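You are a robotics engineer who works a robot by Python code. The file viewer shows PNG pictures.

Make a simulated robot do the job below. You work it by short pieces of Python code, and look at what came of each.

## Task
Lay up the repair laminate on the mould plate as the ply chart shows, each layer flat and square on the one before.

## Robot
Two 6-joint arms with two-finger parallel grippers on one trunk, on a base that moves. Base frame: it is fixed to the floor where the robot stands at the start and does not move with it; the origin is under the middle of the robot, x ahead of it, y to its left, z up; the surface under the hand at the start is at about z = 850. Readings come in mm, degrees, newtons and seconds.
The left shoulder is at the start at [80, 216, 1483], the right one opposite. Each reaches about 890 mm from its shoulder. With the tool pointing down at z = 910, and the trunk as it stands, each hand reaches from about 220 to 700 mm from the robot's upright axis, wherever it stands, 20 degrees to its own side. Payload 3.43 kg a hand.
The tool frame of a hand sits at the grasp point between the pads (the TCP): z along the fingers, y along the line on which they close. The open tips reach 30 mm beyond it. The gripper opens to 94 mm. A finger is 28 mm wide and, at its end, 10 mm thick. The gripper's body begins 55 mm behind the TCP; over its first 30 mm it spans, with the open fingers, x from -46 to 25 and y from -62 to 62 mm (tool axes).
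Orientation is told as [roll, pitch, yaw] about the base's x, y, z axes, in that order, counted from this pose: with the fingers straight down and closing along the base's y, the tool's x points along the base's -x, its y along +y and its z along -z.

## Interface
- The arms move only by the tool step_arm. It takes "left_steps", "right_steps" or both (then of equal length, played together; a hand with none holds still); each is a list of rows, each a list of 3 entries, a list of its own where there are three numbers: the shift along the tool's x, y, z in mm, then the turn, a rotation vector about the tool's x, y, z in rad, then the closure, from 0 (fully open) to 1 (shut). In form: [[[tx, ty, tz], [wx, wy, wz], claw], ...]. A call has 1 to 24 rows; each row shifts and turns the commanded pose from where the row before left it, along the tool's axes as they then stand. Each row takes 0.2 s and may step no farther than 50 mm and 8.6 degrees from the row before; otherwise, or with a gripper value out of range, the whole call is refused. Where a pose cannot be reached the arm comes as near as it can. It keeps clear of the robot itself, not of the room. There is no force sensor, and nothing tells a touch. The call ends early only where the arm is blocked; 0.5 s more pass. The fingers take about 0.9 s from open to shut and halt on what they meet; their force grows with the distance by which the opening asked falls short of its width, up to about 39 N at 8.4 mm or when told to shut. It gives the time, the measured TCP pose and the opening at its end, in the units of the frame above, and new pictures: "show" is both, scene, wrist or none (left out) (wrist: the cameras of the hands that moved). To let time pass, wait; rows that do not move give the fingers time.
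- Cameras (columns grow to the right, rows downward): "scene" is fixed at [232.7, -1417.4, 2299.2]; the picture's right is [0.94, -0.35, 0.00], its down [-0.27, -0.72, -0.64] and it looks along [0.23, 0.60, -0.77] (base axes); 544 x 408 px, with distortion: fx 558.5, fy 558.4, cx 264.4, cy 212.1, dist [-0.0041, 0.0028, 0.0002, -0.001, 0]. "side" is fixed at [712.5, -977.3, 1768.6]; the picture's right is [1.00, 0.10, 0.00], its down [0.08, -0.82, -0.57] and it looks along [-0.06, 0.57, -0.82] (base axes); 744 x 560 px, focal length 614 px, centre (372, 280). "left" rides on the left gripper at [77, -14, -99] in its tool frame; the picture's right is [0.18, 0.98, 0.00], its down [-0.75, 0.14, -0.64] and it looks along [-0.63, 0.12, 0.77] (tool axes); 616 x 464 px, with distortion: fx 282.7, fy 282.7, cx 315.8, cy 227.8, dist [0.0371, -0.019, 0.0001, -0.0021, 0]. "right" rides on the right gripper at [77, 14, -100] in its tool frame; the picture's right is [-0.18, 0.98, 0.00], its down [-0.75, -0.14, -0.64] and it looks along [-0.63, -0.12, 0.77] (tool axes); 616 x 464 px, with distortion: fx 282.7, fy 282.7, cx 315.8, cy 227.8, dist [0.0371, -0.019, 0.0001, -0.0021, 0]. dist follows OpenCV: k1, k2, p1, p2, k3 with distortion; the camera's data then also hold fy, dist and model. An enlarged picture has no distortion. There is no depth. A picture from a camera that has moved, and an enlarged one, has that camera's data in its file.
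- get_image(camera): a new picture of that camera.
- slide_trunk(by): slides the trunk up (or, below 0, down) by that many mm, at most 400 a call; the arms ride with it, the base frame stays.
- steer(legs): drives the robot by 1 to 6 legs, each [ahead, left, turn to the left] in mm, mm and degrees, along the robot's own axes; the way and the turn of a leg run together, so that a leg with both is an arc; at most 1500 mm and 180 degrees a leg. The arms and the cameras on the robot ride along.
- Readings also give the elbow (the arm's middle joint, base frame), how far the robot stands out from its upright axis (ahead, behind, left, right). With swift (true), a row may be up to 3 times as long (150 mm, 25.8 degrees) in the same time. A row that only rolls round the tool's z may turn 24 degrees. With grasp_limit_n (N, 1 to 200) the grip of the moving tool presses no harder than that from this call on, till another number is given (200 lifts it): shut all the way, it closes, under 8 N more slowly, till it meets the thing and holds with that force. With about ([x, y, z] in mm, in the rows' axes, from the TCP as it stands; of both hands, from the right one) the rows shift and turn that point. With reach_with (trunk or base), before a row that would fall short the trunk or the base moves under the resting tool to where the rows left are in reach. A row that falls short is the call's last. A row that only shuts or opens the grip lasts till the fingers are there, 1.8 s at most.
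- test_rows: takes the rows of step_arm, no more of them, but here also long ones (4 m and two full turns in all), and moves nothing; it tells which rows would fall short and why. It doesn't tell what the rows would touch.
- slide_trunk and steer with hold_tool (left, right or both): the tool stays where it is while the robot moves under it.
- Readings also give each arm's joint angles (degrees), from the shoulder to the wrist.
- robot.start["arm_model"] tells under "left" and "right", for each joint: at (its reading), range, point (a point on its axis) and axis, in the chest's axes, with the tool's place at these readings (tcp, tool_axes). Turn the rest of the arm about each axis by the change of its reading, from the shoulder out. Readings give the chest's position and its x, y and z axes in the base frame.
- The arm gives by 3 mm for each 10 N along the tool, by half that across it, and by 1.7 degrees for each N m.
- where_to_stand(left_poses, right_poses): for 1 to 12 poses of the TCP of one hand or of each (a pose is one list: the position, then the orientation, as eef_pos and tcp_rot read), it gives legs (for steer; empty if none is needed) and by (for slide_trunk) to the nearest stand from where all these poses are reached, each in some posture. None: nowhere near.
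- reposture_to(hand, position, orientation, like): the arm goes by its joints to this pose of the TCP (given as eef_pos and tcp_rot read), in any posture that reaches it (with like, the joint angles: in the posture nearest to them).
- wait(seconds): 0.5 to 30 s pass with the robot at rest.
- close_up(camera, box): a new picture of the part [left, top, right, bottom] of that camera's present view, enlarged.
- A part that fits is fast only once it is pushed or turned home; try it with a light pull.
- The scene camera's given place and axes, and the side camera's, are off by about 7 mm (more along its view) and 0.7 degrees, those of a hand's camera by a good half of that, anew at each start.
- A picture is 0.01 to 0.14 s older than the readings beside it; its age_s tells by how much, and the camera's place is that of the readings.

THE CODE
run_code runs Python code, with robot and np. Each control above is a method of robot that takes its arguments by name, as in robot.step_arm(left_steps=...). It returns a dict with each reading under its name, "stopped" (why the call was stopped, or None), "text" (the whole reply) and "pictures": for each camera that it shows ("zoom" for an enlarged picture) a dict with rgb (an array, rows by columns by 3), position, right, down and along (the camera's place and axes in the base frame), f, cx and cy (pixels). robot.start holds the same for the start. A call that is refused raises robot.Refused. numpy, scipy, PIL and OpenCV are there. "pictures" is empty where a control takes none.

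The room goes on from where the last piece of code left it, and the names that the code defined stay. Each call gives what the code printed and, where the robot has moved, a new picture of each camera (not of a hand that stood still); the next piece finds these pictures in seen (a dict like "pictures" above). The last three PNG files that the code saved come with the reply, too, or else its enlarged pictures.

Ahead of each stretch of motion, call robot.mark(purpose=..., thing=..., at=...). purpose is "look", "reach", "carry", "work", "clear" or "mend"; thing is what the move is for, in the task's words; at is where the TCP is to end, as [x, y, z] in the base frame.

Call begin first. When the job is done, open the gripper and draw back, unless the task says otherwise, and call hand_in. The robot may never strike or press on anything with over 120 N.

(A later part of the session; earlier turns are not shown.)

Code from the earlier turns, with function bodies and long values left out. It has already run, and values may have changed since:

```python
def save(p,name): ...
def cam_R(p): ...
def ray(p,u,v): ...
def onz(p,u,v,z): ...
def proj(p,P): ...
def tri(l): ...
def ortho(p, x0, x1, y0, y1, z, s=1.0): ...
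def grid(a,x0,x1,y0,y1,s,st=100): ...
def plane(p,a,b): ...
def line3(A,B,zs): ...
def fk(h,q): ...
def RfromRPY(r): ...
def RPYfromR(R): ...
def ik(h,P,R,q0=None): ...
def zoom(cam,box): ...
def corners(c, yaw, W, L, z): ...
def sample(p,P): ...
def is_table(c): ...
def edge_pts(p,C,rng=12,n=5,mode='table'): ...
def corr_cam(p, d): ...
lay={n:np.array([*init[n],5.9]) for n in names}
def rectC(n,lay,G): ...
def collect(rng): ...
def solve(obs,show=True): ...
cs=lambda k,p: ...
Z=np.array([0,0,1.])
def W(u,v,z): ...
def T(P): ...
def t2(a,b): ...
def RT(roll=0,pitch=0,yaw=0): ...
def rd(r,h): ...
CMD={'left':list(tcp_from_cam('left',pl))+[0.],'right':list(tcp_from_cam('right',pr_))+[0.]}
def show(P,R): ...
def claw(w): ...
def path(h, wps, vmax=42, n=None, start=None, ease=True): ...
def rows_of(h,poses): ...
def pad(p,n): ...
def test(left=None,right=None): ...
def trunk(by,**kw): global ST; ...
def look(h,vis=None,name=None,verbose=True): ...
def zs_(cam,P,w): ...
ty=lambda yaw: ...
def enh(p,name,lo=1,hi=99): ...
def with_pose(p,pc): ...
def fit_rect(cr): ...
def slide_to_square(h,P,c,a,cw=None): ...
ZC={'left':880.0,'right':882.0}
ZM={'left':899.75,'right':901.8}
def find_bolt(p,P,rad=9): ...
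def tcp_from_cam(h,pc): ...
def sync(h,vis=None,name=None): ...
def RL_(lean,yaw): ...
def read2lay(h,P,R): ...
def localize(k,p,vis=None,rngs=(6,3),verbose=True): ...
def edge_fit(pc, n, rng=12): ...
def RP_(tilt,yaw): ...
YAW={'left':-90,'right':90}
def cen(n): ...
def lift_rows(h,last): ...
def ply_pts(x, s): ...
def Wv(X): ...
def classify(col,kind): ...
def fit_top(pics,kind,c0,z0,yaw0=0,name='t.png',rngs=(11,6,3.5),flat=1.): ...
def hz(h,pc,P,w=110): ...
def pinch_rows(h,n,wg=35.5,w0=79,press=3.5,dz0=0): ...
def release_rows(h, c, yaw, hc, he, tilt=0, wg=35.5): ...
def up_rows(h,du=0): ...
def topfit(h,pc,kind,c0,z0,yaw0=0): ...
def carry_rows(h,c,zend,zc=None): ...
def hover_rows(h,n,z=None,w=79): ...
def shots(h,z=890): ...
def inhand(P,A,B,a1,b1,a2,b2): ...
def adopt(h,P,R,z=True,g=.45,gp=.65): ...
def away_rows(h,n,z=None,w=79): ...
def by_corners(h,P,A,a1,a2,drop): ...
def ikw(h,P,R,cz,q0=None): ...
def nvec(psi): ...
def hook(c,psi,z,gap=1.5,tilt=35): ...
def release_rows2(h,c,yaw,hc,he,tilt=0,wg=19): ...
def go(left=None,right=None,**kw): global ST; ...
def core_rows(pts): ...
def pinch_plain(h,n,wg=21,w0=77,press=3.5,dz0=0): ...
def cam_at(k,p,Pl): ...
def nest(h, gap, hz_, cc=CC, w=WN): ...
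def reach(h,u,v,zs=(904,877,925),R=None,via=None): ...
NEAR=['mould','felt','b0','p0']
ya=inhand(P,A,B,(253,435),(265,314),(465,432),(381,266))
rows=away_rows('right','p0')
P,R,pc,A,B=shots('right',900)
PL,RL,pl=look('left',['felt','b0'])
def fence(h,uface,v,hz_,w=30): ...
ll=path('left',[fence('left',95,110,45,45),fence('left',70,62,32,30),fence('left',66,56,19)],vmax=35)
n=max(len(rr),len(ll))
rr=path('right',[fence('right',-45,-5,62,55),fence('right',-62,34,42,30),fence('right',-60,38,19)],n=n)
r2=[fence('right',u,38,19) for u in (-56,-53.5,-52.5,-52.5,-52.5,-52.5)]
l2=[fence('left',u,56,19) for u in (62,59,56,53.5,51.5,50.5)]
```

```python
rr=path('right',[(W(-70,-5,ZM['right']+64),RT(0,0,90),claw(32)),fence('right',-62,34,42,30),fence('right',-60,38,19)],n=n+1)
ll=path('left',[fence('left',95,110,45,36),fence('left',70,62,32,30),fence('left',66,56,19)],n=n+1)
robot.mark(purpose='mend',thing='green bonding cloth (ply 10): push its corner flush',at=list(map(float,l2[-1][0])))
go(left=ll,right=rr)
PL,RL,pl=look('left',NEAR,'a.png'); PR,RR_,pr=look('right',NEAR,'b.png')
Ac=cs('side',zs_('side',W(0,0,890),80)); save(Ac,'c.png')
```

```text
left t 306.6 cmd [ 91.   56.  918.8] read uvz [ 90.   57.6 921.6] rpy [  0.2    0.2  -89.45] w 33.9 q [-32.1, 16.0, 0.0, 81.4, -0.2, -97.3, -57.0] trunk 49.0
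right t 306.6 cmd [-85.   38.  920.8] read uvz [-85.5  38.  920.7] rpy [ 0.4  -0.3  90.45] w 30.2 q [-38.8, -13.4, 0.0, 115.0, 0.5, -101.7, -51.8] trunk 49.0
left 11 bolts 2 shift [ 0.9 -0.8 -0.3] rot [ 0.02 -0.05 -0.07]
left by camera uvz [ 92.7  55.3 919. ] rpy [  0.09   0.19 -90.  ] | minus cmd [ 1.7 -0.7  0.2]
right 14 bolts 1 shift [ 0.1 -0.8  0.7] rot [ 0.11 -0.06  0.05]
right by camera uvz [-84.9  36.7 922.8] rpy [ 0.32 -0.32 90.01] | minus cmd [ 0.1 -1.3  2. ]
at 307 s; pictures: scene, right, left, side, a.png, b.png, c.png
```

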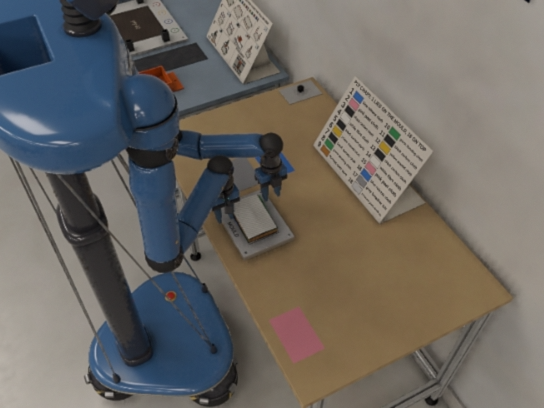

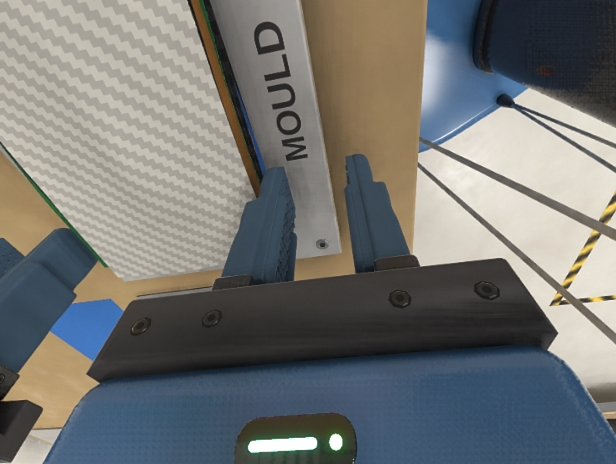

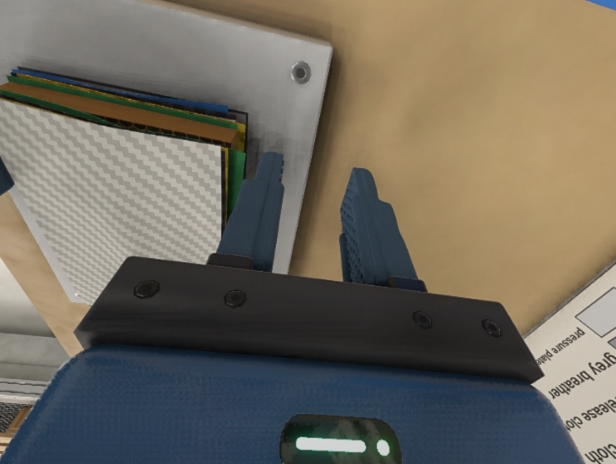

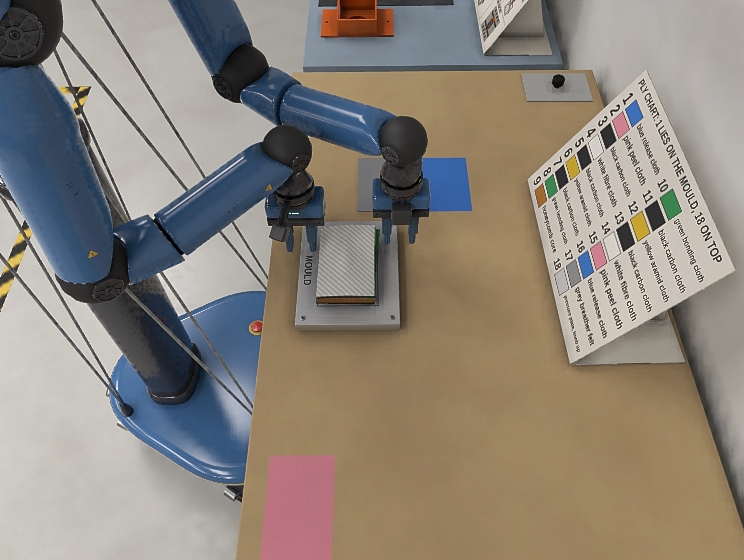

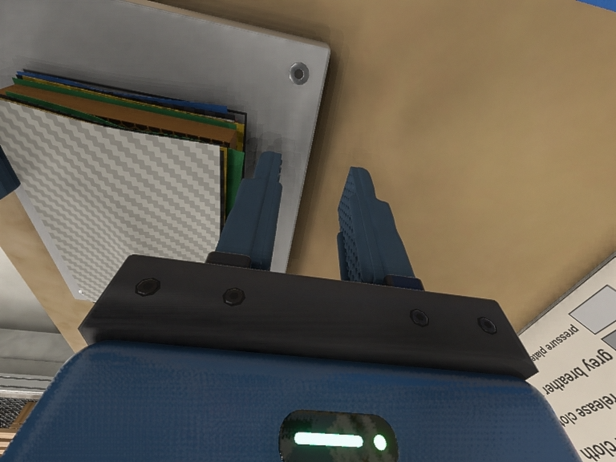

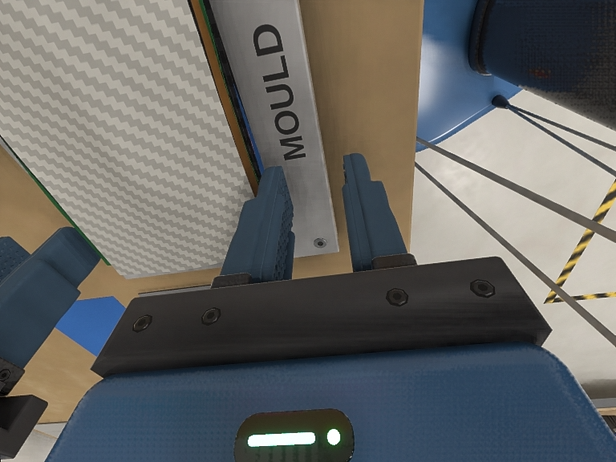

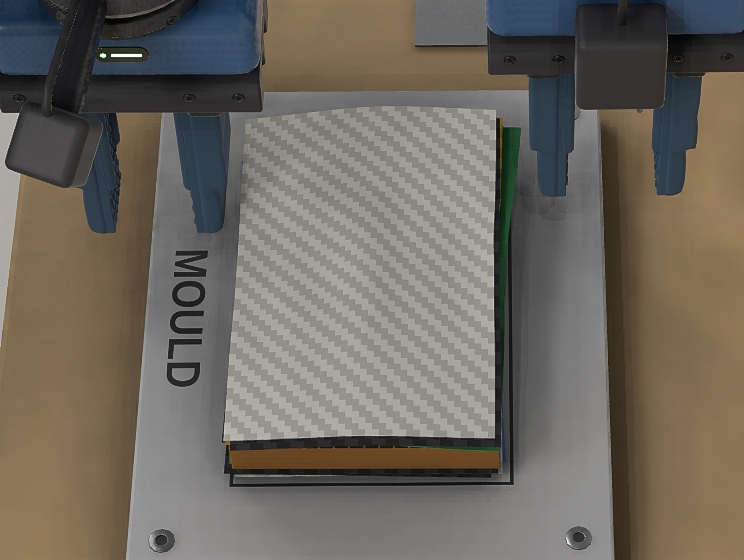

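```python
print('left face',T(onz(Ac,538,180,890)).round(1),'green corner',T(onz(Ac,520.5,128,895)).round(1),'green at finger',T(onz(Ac,517,170,895)).round(1),'yellow',T(onz(Ac,502,150,901)).round(1))
print('right face',T(onz(Ac,223.5,215,891)).round(1),'white edge',T(onz(Ac,241,200,897)).round(1), 'green fr',T(onz(Ac,499.5,449,892)).round(1))
```

```text
left face [ 63.8  48.9 890. ] green corner [ 57.1  71.2 895. ] green at finger [ 55.5  50.  895. ] yellow [ 49.7  55.2 901. ]
right face [-59.   31.8 891. ] white edge [-51.8  34.5 897. ] green fr [ 48.  -78.4 892. ]
at 307 s; pictures: none, as the robot has not moved
```

```python
Uv=W(1,0,0)-W(0,0,0)
l2=[(CMD['left'][0]-d*Uv,CMD['left'][1],CMD['left'][2]) for d in (3.5,6.5,9,11,12.5,13)]
r2=[(CMD['right'][0]+d*Uv-1.5*Z,CMD['right'][1],CMD['right'][2]) for d in (3.5,5.5,6.2,6.2,6.2,6.2)]
go(left=l2,right=r2)
Ac=cs('side',zs_('side',W(0,0,890),80)); save(Ac,'c.png')
PL,RL,pl=look('left',NEAR); save(hz('left',pl,W(20,60,890),110),'a.png')
```

```text
left t 308.1 cmd [ 78.   56.  918.8] read uvz [ 76.8  56.  920.1] rpy [  0.2    0.1  -89.45] w 30.1 q [-33.2, 14.1, 0.0, 84.0, -0.2, -98.0, -55.9] trunk 49.0
right t 308.1 cmd [-78.8  38.  919.3] read uvz [-79.1  36.8 920. ] rpy [ 0.4  -0.3  90.45] w 30.2 q [-37.9, -12.7, 0.0, 114.2, 0.5, -101.6, -52.8] trunk 49.0
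left 7 bolts 1 shift [ 0.9 -1.8 -0.8] rot [-0.02 -0.07  0.03]
left by camera uvz [ 78.6  54.8 918.5] rpy [  0.14   0.09 -89.84] | minus cmd [ 0.6 -1.2 -0.2]
at 308 s; pictures: scene, right, left, side, c.png, a.png
```

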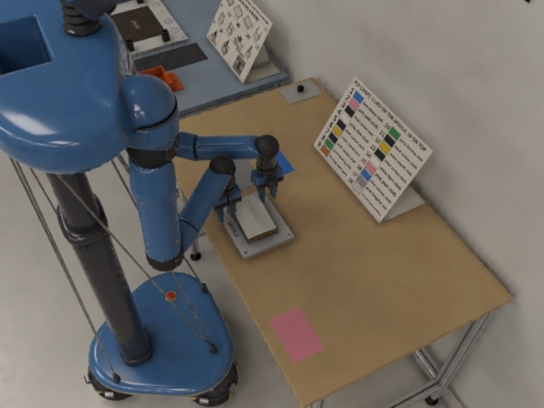

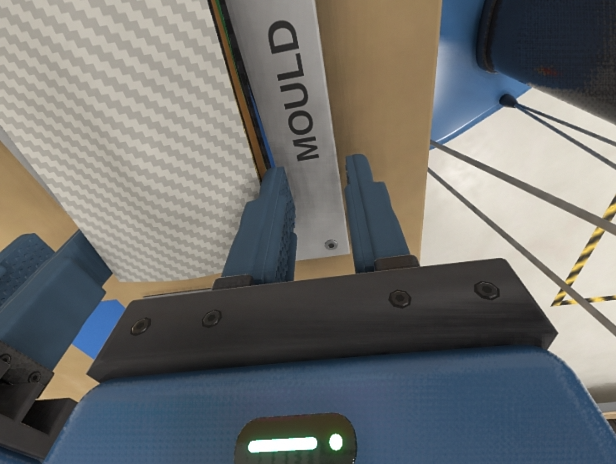

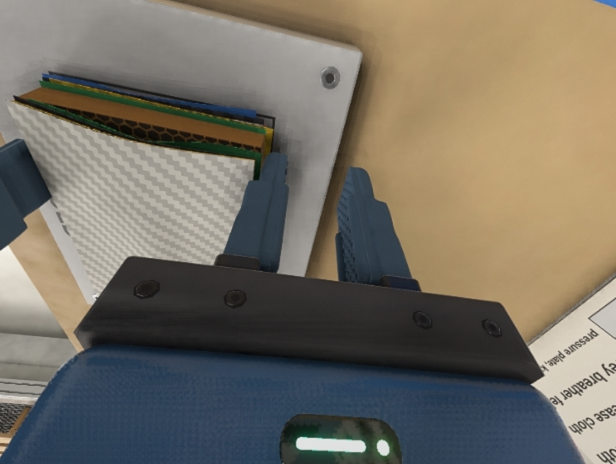

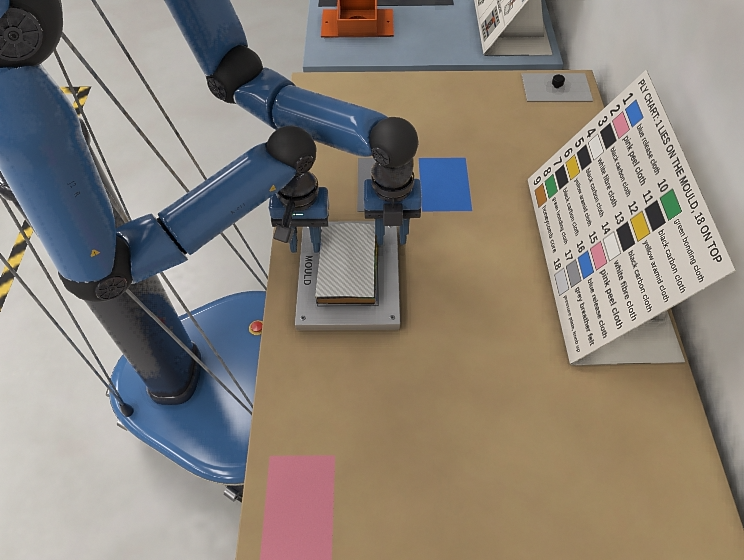

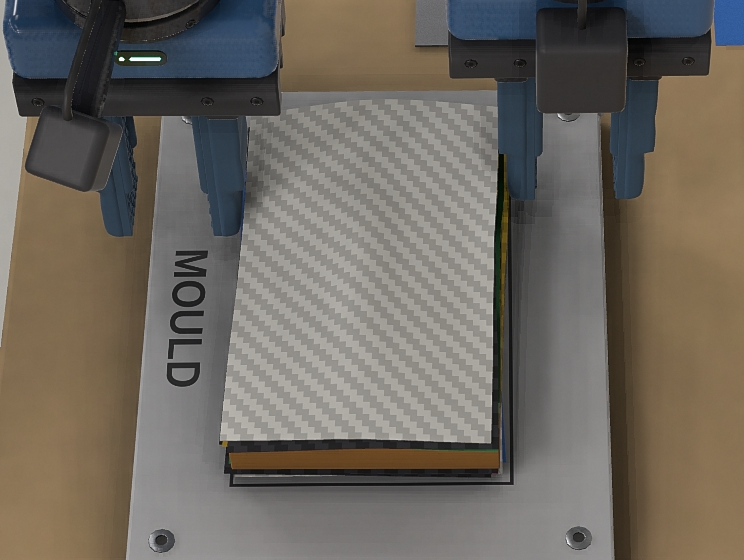

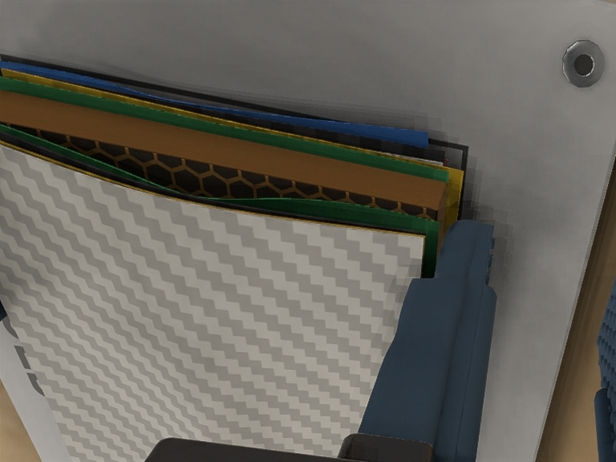

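```python
save(hz('left',pl,W(-30,70,890),70),'a.png')
adopt('left',PL,RL)
l0=[(CMD['left'][0]+d*Uv+dz*Z,CMD['left'][1],CMD['left'][2]) for d,dz in ((3,0),(10,3))]
r0=[(CMD['right'][0]-d*Uv+dz*Z,CMD['right'][1],CMD['right'][2]) for d,dz in ((3,0),(9,5))]
c=np.array(cen('b0')); ll=l0+path('left',[(W(115,85,938),RT(0,0,-90),claw(36)),(W(c[0]-22,c[1]-42,925),None,claw(79)),(W(*c,ZC['left']+24),)],start=l0[-1],vmax=42)
c=np.array(cen('p0')); rr=r0+path('right',[(W(-93,5,950),RT(0,0,90),claw(30)),(W(-90,-130,955),None,claw(35)),(W(c[0]-3,c[1]+55,935),None,claw(79)),(W(*c,ZC['right']+24),)],start=r0[-1],vmax=45)
robot.mark(purpose='reach',thing='pink peel cloth (ply 15)',at=list(map(float,rr[-1][0])))
go(left=ll,right=rr)
Ac=cs('side',zs_('side',W(0,0,895),70)); Bc=cs('scene',zs_('scene',W(0,0,895),42))
c,a,X=fit_top([Ac,Bc],'w',np.array([-3.,0]),898,-.9)
PR,RR_,pr=look('right',['p0'],'b.png')
```

```text
left t 311.6 cmd [191.2 229.8 904. ] read uvz [188.8 231.6 903.2] rpy [ -0.1    0.1  -89.45] w 78.4 q [-7.8, 21.9, 0.0, 69.6, -0.1, -91.6, -81.3] trunk 49.0
right t 311.6 cmd [ -65.2 -410.5  906. ] read uvz [ -62.8 -411.3  904.5] rpy [ 0.4  -0.1  90.55] w 78.9 q [49.9, 1.8, 0.0, 97.0, -0.3, -99.1, -141.0] trunk 49.0
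top w centre [-3.4 -1.5] yaw -1.3 n [34, 40] height above mould: corners nr,fr,fl,nl [24.7 27.8 36.3 29.4] mid r,far,l,near [28.8 32.8 38.4 28. ]
right 13 bolts 0 shift [-0.2 -0.3 -0.1] rot [-0.05 -0.    0.  ]
right by camera uvz [ -64.6 -414.5  906.2] rpy [ 0.43 -0.07 90.3 ] | minus cmd [ 0.7 -4.   0.2]
at 312 s; pictures: scene, right, left, side, a.png, t.png, b.png
```

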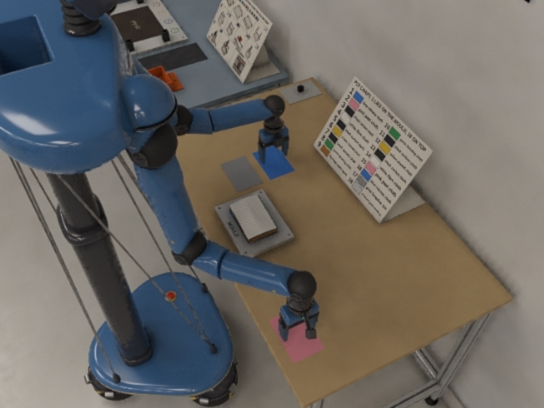

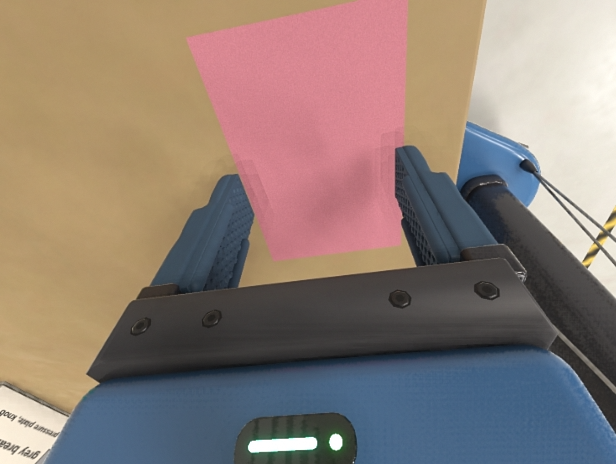

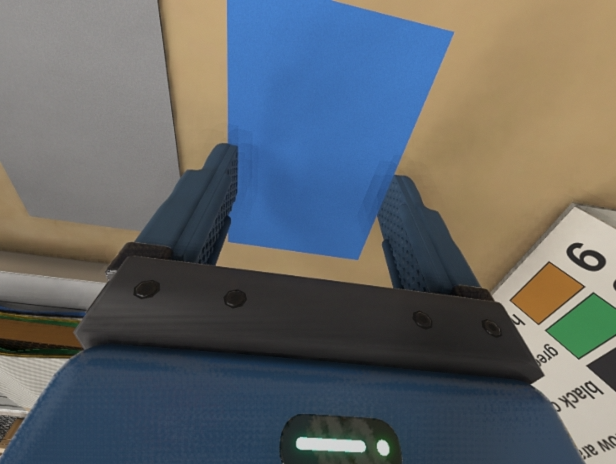

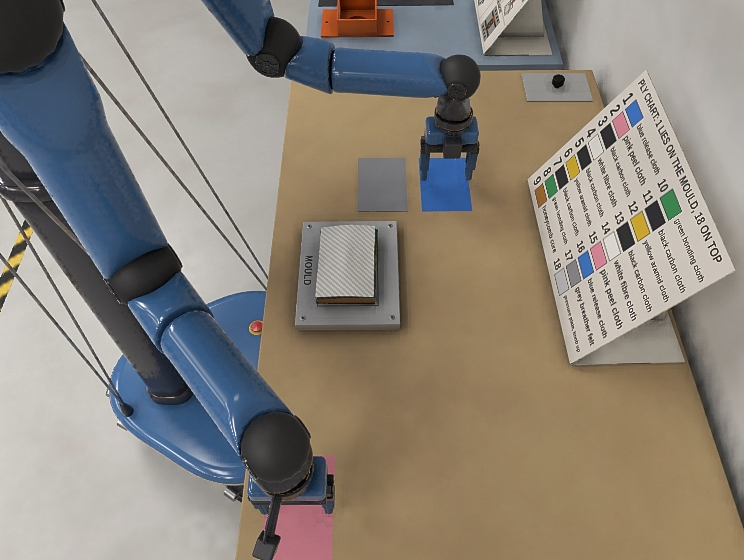

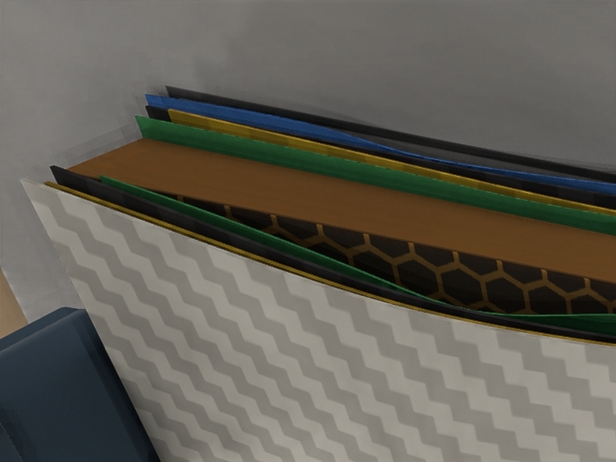

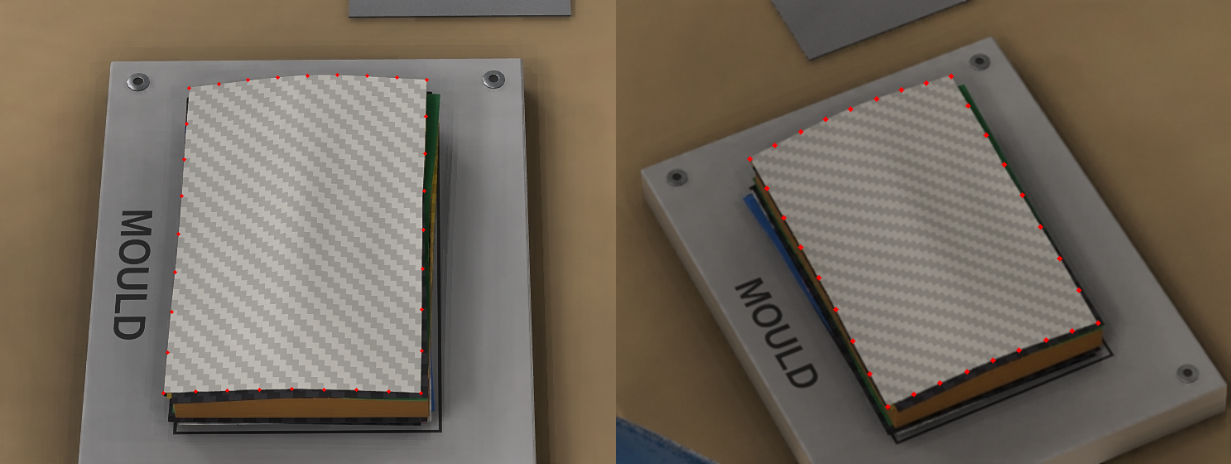

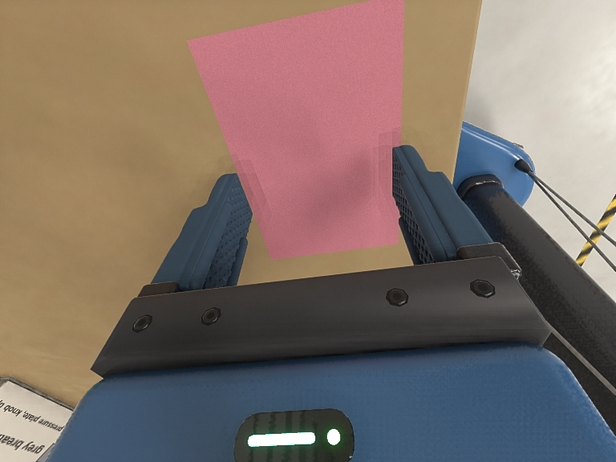

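```python
adopt('right',PR,RR_,gp=.8)
prow=[(p+W(-.3,0,0)-W(0,0,0),R_,c_) for p,R_,c_ in pinch_plain('right','p0',wg=25,w0=79.5)]
robot.mark(purpose='reach',thing='pink peel cloth (ply 15)',at=list(map(float,prow[-1][0])))
go(right=prow[:6])
```

```text
right t 313.7 cmd [ -65.5 -410.5  878.8] read uvz [ -62.6 -408.7  881.5] rpy [-0.3  -0.1  90.55] w 53.3 q [49.7, 1.0, 0.0, 93.5, 0.2, -94.5, -140.6] trunk 49.0
at 314 s; pictures: scene, right, side
```

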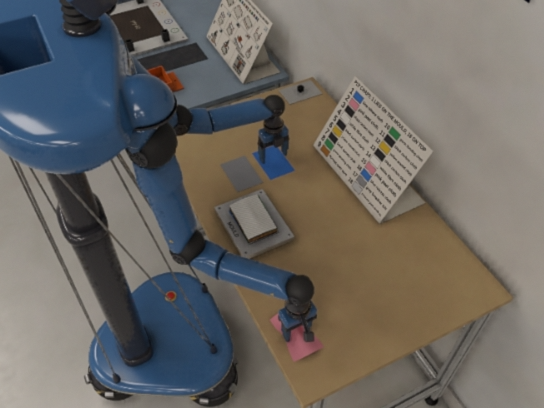

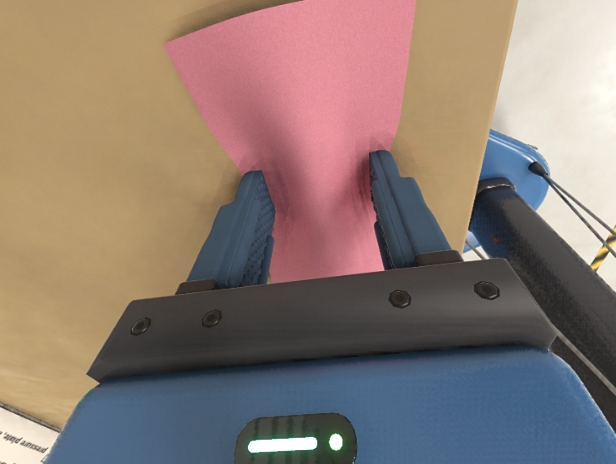

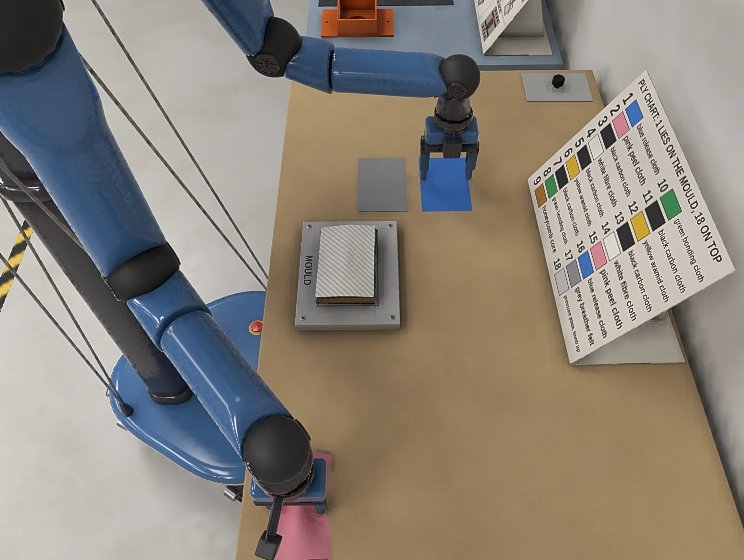

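```python
rows=prow[6:]+lift_rows('right',prow[-1]); Q,R_,c_=rows[-1]; rows+=[(Q+12*Z+W(1.5,10,0)-W(0,0,0),R_,c_)]
go(right=rows)
c=cen('p0'); B=cs('scene',zs_('scene',W(*c,880),48)); save(B,'c.png')
```

```text
right t 316.9 cmd [ -64.  -400.5  919.1] read uvz [ -59.  -396.8  919.9] rpy [ 0.    0.1  90.55] w 25.1 q [48.0, 0.0, 0.0, 101.4, -0.1, -101.3, -138.9] trunk 49.0
at 317 s; pictures: scene, right, side, c.png
```

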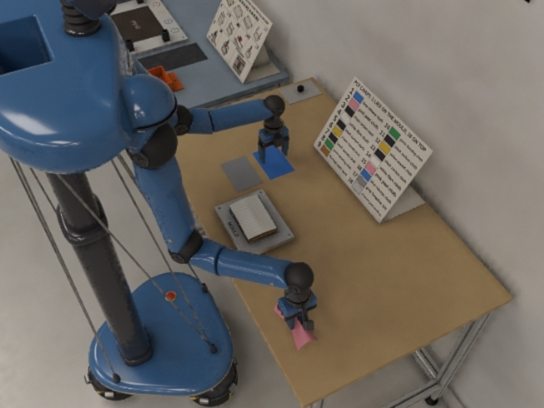

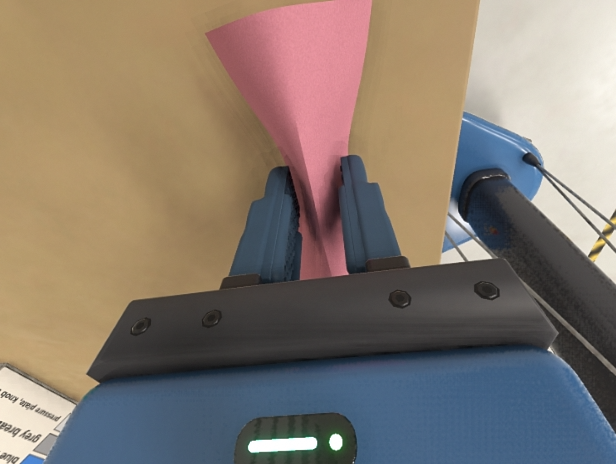

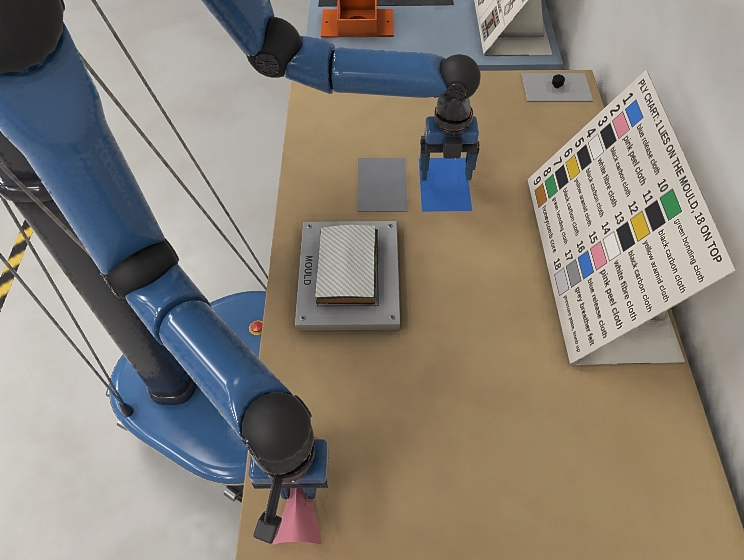

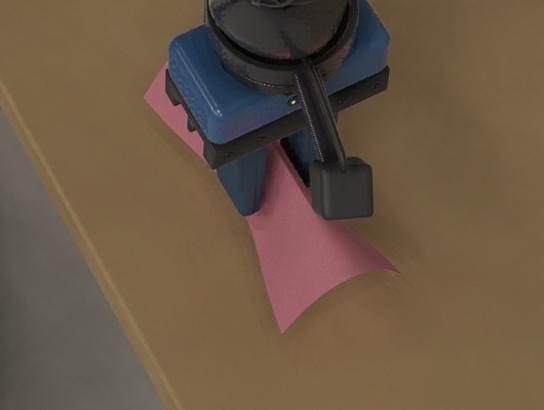

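```python
lay.pop('p0',None); NEAR=['mould','felt','b0']
h='right'; t=T(CMD[h][0]); d=np.array([-2.5,0])-t[:2]; d/=np.linalg.norm(d)
rows=path(h,[(W(t[0]+50*d[0],t[1]+50*d[1],948),RT(0,0,90),claw(21.5)),(W(-2.5-90*d[0],-90*d[1],972),),(W(-2.5,0,965),)],vmax=40)
rows=[(p,R_,claw(21.5)) for p,R_,c_ in rows]
robot.mark(purpose='carry',thing='pink peel cloth (ply 15)',at=list(map(float,W(-2,0,934))))
go(right=rows)
P,R,pc,A,B=shots('right',912)
```

```text
right t 320.0 cmd [ -2.5  -0.  965. ] read uvz [ -3.1   1.7 965.2] rpy [ 0.    0.2  90.55] w 21.0 q [-24.9, -4.1, 0.0, 114.4, -0.2, -110.3, -66.0] trunk 49.0
right 23 bolts 1 shift [-1.1  0.3 -0.6] rot [ 0.05 -0.11 -0.04]
right by camera uvz [ -3.    1.2 966.6] rpy [-0.06  0.27 90.08] | minus cmd [-0.5  1.2  1.6]
at 320 s; pictures: scene, right, side, a.png, b.png, c.png
```

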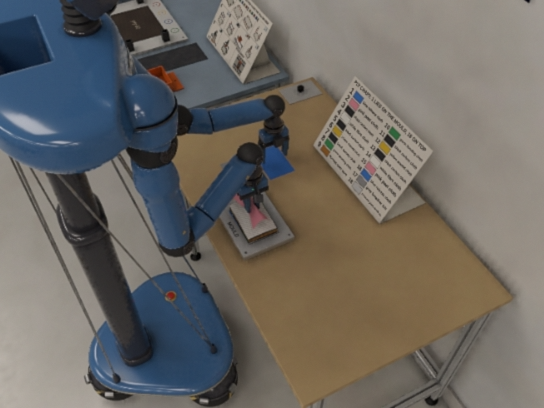

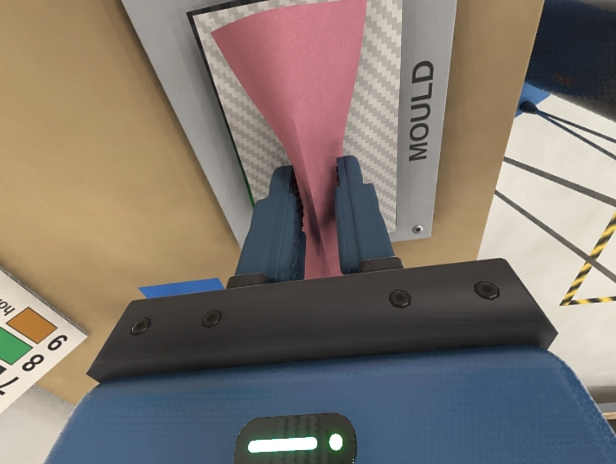

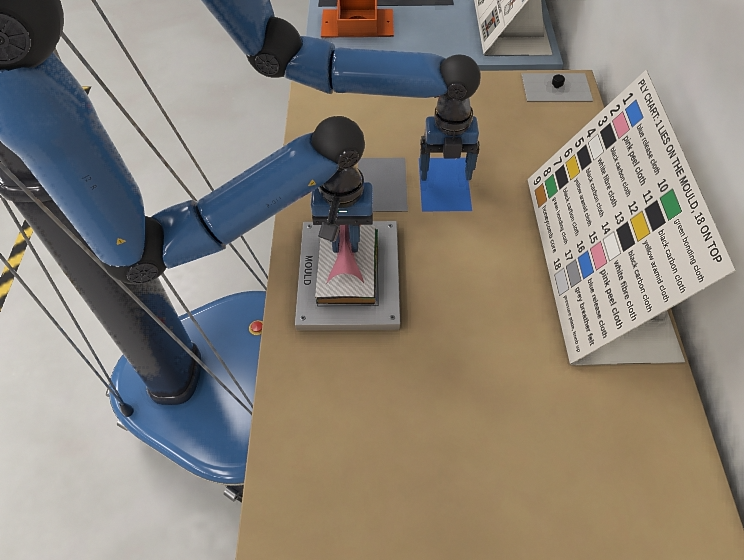

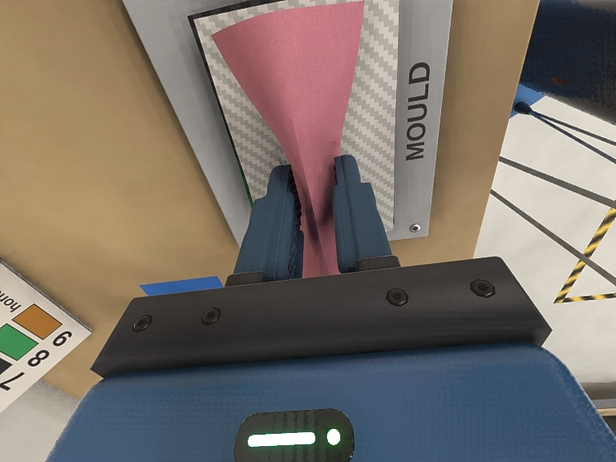

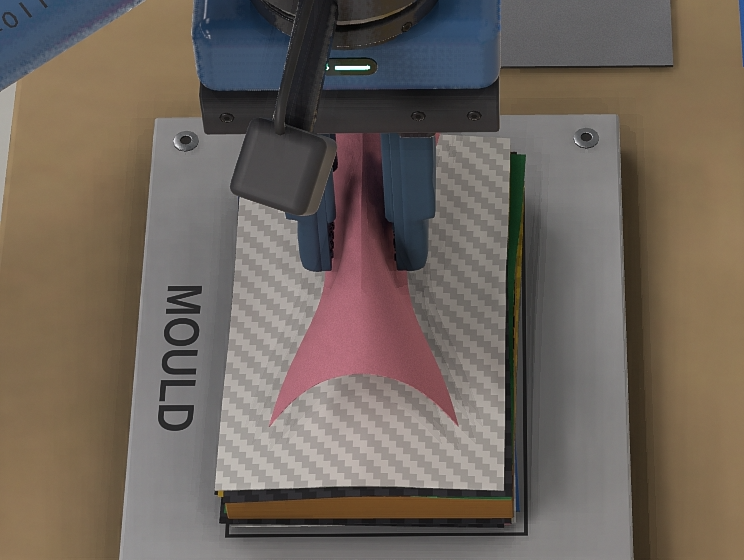

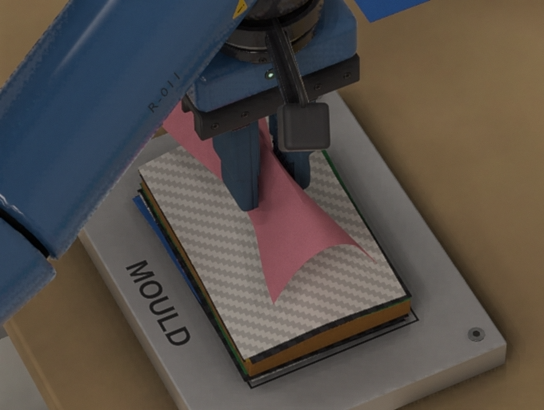

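```python
ya=inhand(P,A,B,(269,428),(273,305),(459,428),(375,262))
vv=by_corners('right',P,A,(269,428),(459,428),41.5)
adopt('right',P,R)
rows=release_rows2('right',(-2.3,-1.2),-.6-.5*ya,35,30.4,-2.2,wg=21.5)
robot.mark(purpose='carry',thing='pink peel cloth (ply 15)',at=list(map(float,rows[-1][0])))
go(right=rows[:-1])
Q,R_,c_=CMD['right']; t=T(Q); Ry=RT(0,0,90)
rows=[(Q+4*Z,R_,c_),(Q+14*Z,R_,c_),(W(t[0],t[1]-2,t[2]+29),Ry,claw(88)),(W(t[0]+1,t[1]-4,t[2]+38),Ry,claw(80))]
robot.mark(purpose='clear',thing='pink peel cloth (ply 15)',at=list(map(float,rows[-1][0])))
go(right=rows)
P,R,pc,A,B=shots('right',905)
```

```text
[-31.1 -71.6 -42.9] [ 32.9 -69.9 -44.7] yaw in hand 0.7
corners [-34.  -71.4 925.1] [ 30.  -71.9 925.1] -> centre v 1.0 yaw in hand 0.8
right t 322.4 cmd [ -3.5  -1.2 934.4] read uvz [ -2.5   0.7 933.5] rpy [-1.9  -0.3  89.65] w 89.5 q [-24.8, -6.1, 0.0, 110.4, -0.6, -102.4, -65.3] trunk 49.0
right t 323.8 cmd [ -2.5  -5.2 972.4] read uvz [ -0.4  -1.8 970.4] rpy [-0.1  -0.4  90.55] w 79.3 q [-23.7, -4.1, 0.0, 115.3, 0.4, -111.1, -67.0] trunk 49.0
right 15 bolts 0 shift [-0.2 -0.3  0.5] rot [ 0.02 -0.03 -0.01]
right by camera uvz [ -1.   -3.9 972.1] rpy [ 0.02 -0.33 90.15] | minus cmd [ 1.6  1.3 -0.3]
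at 324 s; pictures: scene, right, side, a.png, b.png, c.png
```

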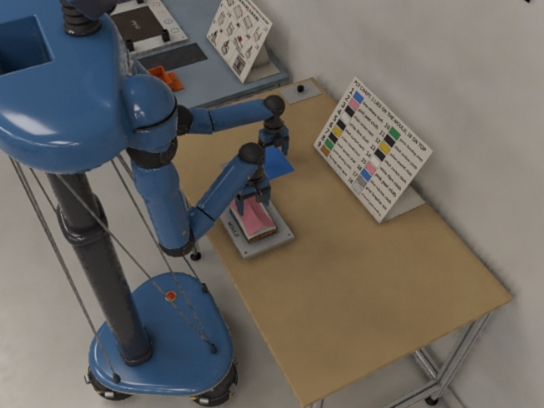

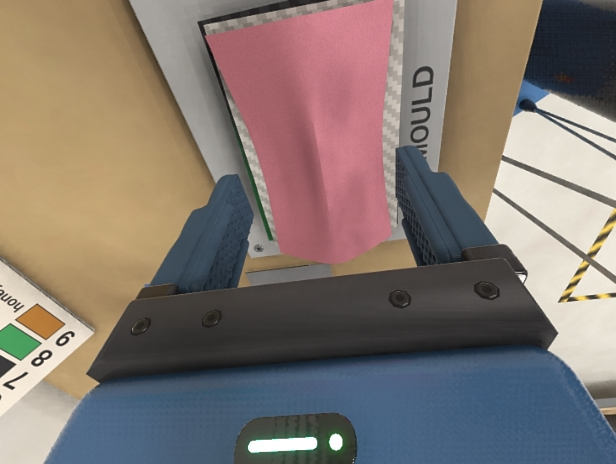

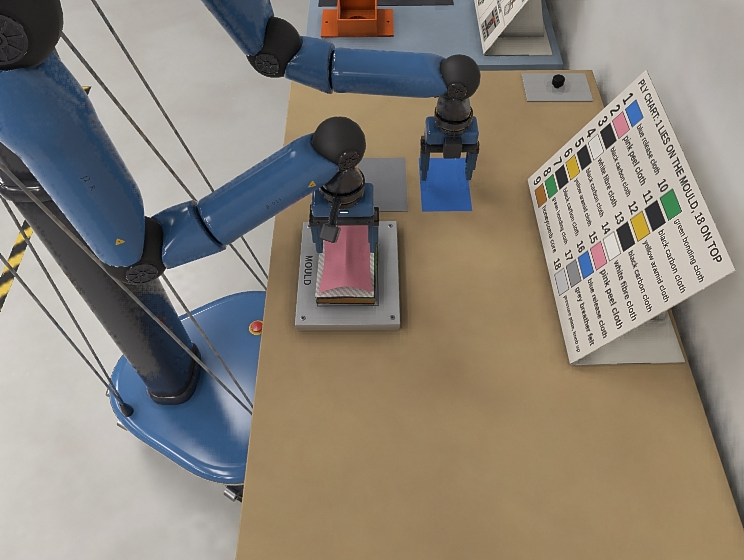

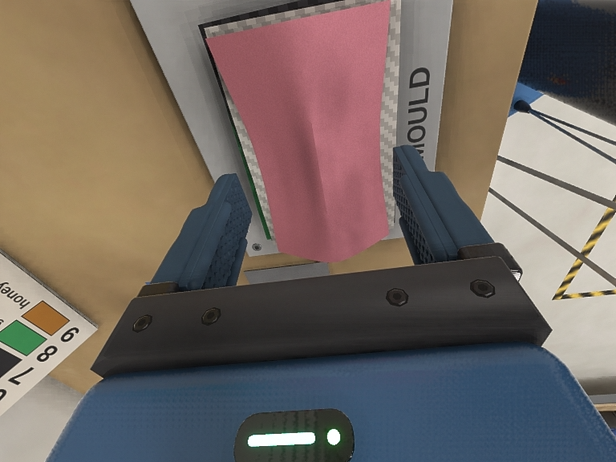

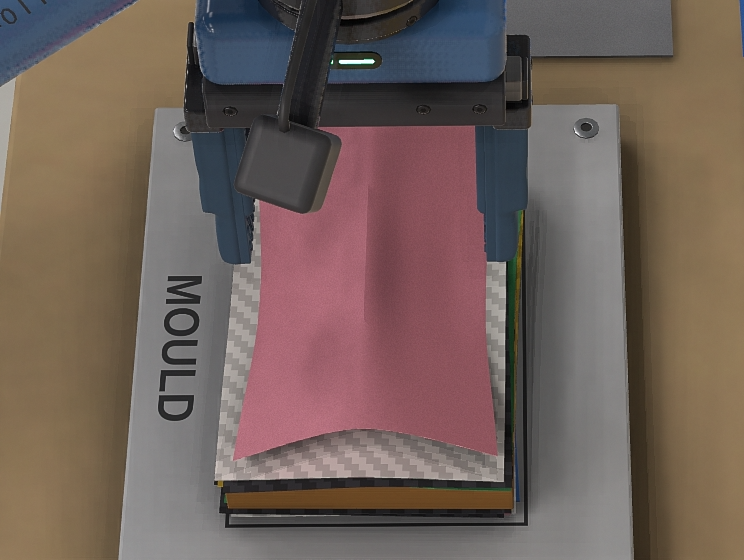

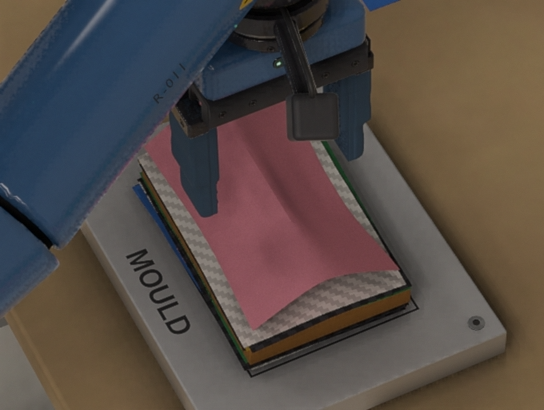

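```python
for n,obs in (('near-right',[(pc,390,0),(A,233,460),(B,254,330)]),('far-right',[(pc,207,39),(A,497,456),(B,399,269)]),('ridge right',[(A,362,428),(B,333,277)])):
    print(n,T(tri(obs)).round(1))
for n,px in (('near-left',(390,229)),('far-left',(278,251))):
    print(n,[T(onz(pc,*px,z)).round(1) for z in (900,905,910)])
print('ridge',[T(onz(A,367,y,922)).round(1) for y in (200,270,330)], [T(onz(pc,*p,922)).round(1) for p in ((311,125),(320,190),(327,250))])
```

```text
near-right [-47.7 -72.6 901.5]
far-right [ 42.5 -73.  903.9]
ridge right [ -2.2 -79.9 931.1]
near-left [array([-47.6,  71.5, 900. ]), array([-46.6,  67. , 905. ]), array([-45.6,  62.5, 910. ])]
far-left [array([ 46.4,  80.1, 900. ]), array([ 44.6,  75.3, 905. ]), array([ 42.9,  70.6, 910. ])]
ridge [array([ -3.2,  24.4, 922. ]), array([ -2.5,  -6.8, 922. ]), array([ -2. , -32.7, 922. ])] [array([ -2.2, -28.7, 922. ]), array([ -0.4,  12. , 922. ]), array([  2.7,  64.4, 922. ])]
at 324 s; pictures: none, as the robot has not moved
```

```python
adopt('right',P,R)
z0=ZM['right']; Ry=RT(0,0,90)
rows=[(W(u,v,z0+z),Ry,claw(w)) for u,v,z,w in ((-2.3,-2,70,45),(-2.3,0,69,12),(-2.3,0,66,8),(-2.3,0,58,8),(-2.3,0,50,8),(-2.3,0,42,8),(-2.3,0,35,8),(-2.3,0,29,8),(-2.3,0,25,8),(-2.3,0,24,8),(-2.3,0,29,8),(-2.3,0,40,8),(-2.3,-1,54,8),(-2,-6,68,8))]
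robot.mark(purpose='work',thing='pink peel cloth (ply 15): press flat',at=list(map(float,rows[9][0])))
go(right=rows)
P,R,pc,A,B=shots('right',902)
c,a,X=topfit('right',pc,'p',(-2,0),903)
```

```text
right t 327.0 cmd [ -2.   -6.  969.8] read uvz [ -2.6  -3.9 970.7] rpy [-0.   -0.2  90.45] w 7.2 q [-23.6, -4.3, 0.0, 115.3, 0.2, -111.0, -67.1] trunk 49.0
right 22 bolts 1 shift [-1.   0.1  0.3] rot [ 0.03 -0.08 -0.02]
right by camera uvz [ -2.1  -4.8 970.8] rpy [-0.08 -0.17 90.03] | minus cmd [-0.1  1.2  1. ]
top p centre [-2.7  0.1] yaw 0.5 n [19, 26, 30] height above mould: corners nr,fr,fl,nl [27.5 30.3 30.1 30.7] mid r,far,l,near [40.1 33.3 43.  29. ]
at 327 s; pictures: scene, right, side, b.png, c.png, t.png
```

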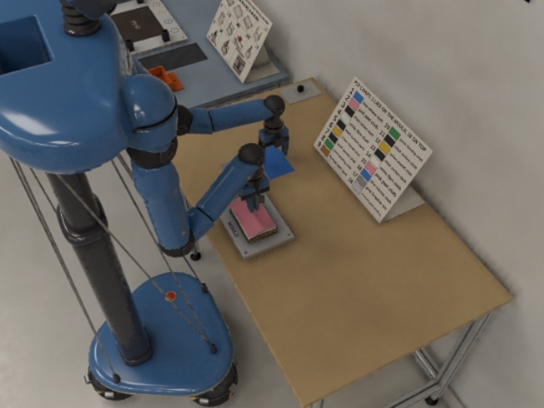

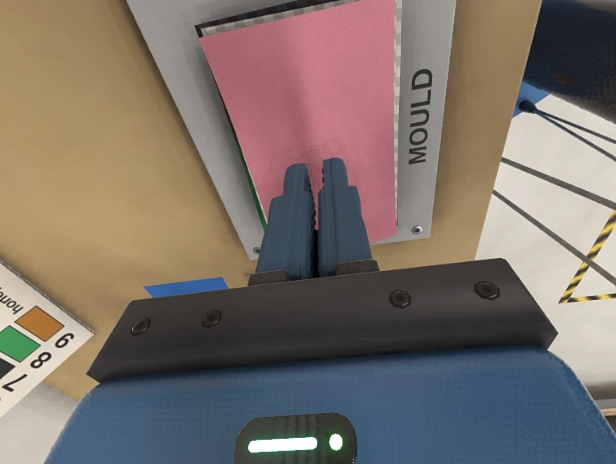

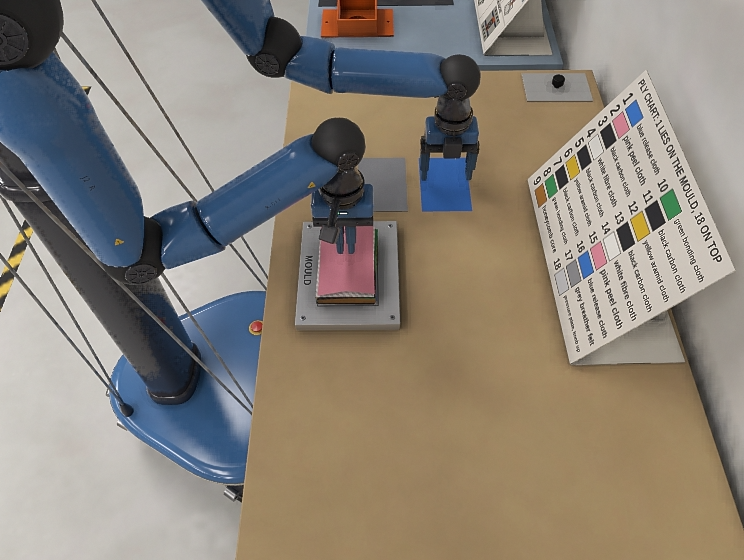

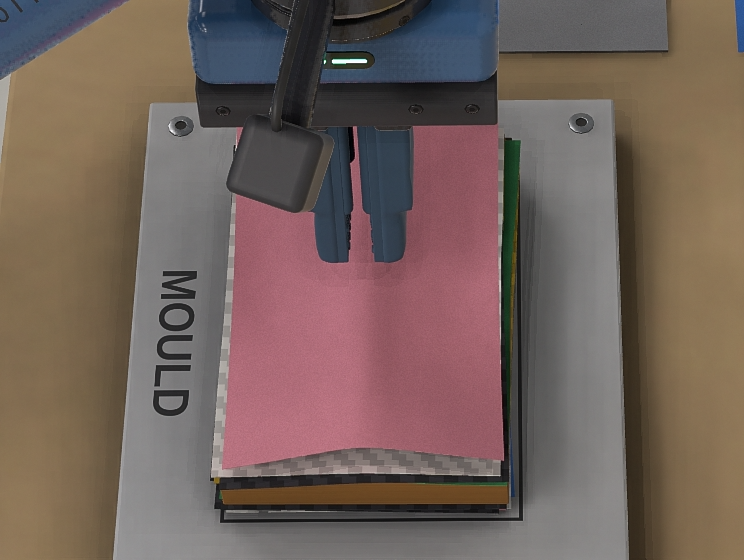

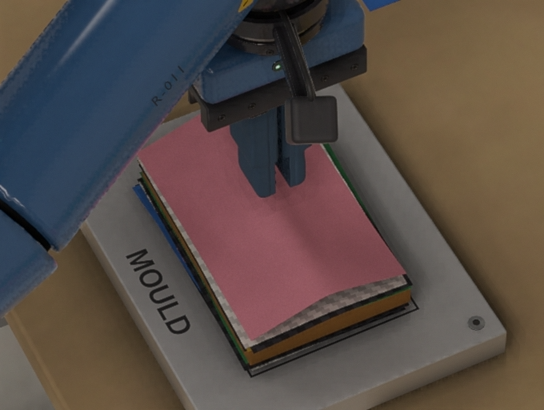

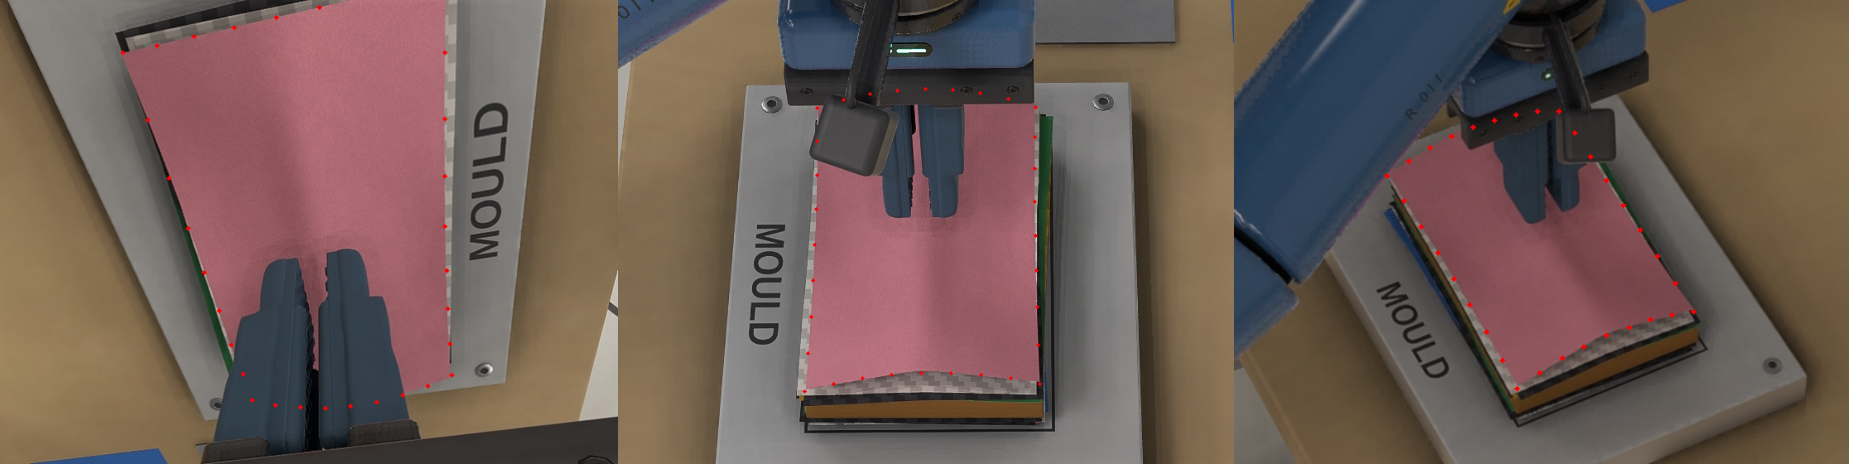

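```python
adopt('right',P,R)
PL,RL,pl=look('left',['felt','b0']); adopt('left',PL,RL,gp=.8)
rr=path('right',[(W(20,-120,975),RT(0,0,90),claw(25)),(W(60,-260,965),RT(0,0,90),claw(44))],vmax=48)
prow=pinch_plain('left','b0',wg=22,w0=79.5)
robot.mark(purpose='reach',thing='blue release cloth (ply 16)',at=list(map(float,prow[-1][0])))
ll=[tuple(CMD['left'])]*max(0,len(rr)-6)+prow[:6]
go(left=ll,right=rr)
Ac=cs('side',zs_('side',W(0,0,895),70)); Bc=cs('scene',zs_('scene',W(0,0,895),42))
c,a,X=fit_top([Ac,Bc],'p',np.array([-2.5,0]),902,.5)
```

```text
left 19 bolts 0 shift [ 0.3 -1.3  0.2] rot [ 0.03  0.03 -0.08]
left by camera uvz [192.1 229.5 902.4] rpy [ -0.2    0.1  -89.92] | minus cmd [ 0.9 -0.3 -1.6]
left t 329.2 cmd [191.2 229.8 876.8] read uvz [189.3 231.9 881.1] rpy [  0.     0.   -89.45] w 53.7 q [-7.7, 22.5, 0.0, 64.6, 0.0, -87.0, -81.5] trunk 49.0
right t 329.2 cmd [  60. -260.  965.] read uvz [  61.3 -260.3  963.4] rpy [ 0.1  -0.2  90.45] w 46.4 q [19.6, 4.8, 0.0, 103.8, 0.2, -108.8, -110.3] trunk 49.0
top p centre [-1.9  2.2] yaw 1.4 n [19, 18] height above mould: corners nr,fr,fl,nl [32.2 30.3 32.5 30.1] mid r,far,l,near [32.6 30.9 41.6 30.1]
at 329 s; pictures: scene, right, left, side, t.png
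```

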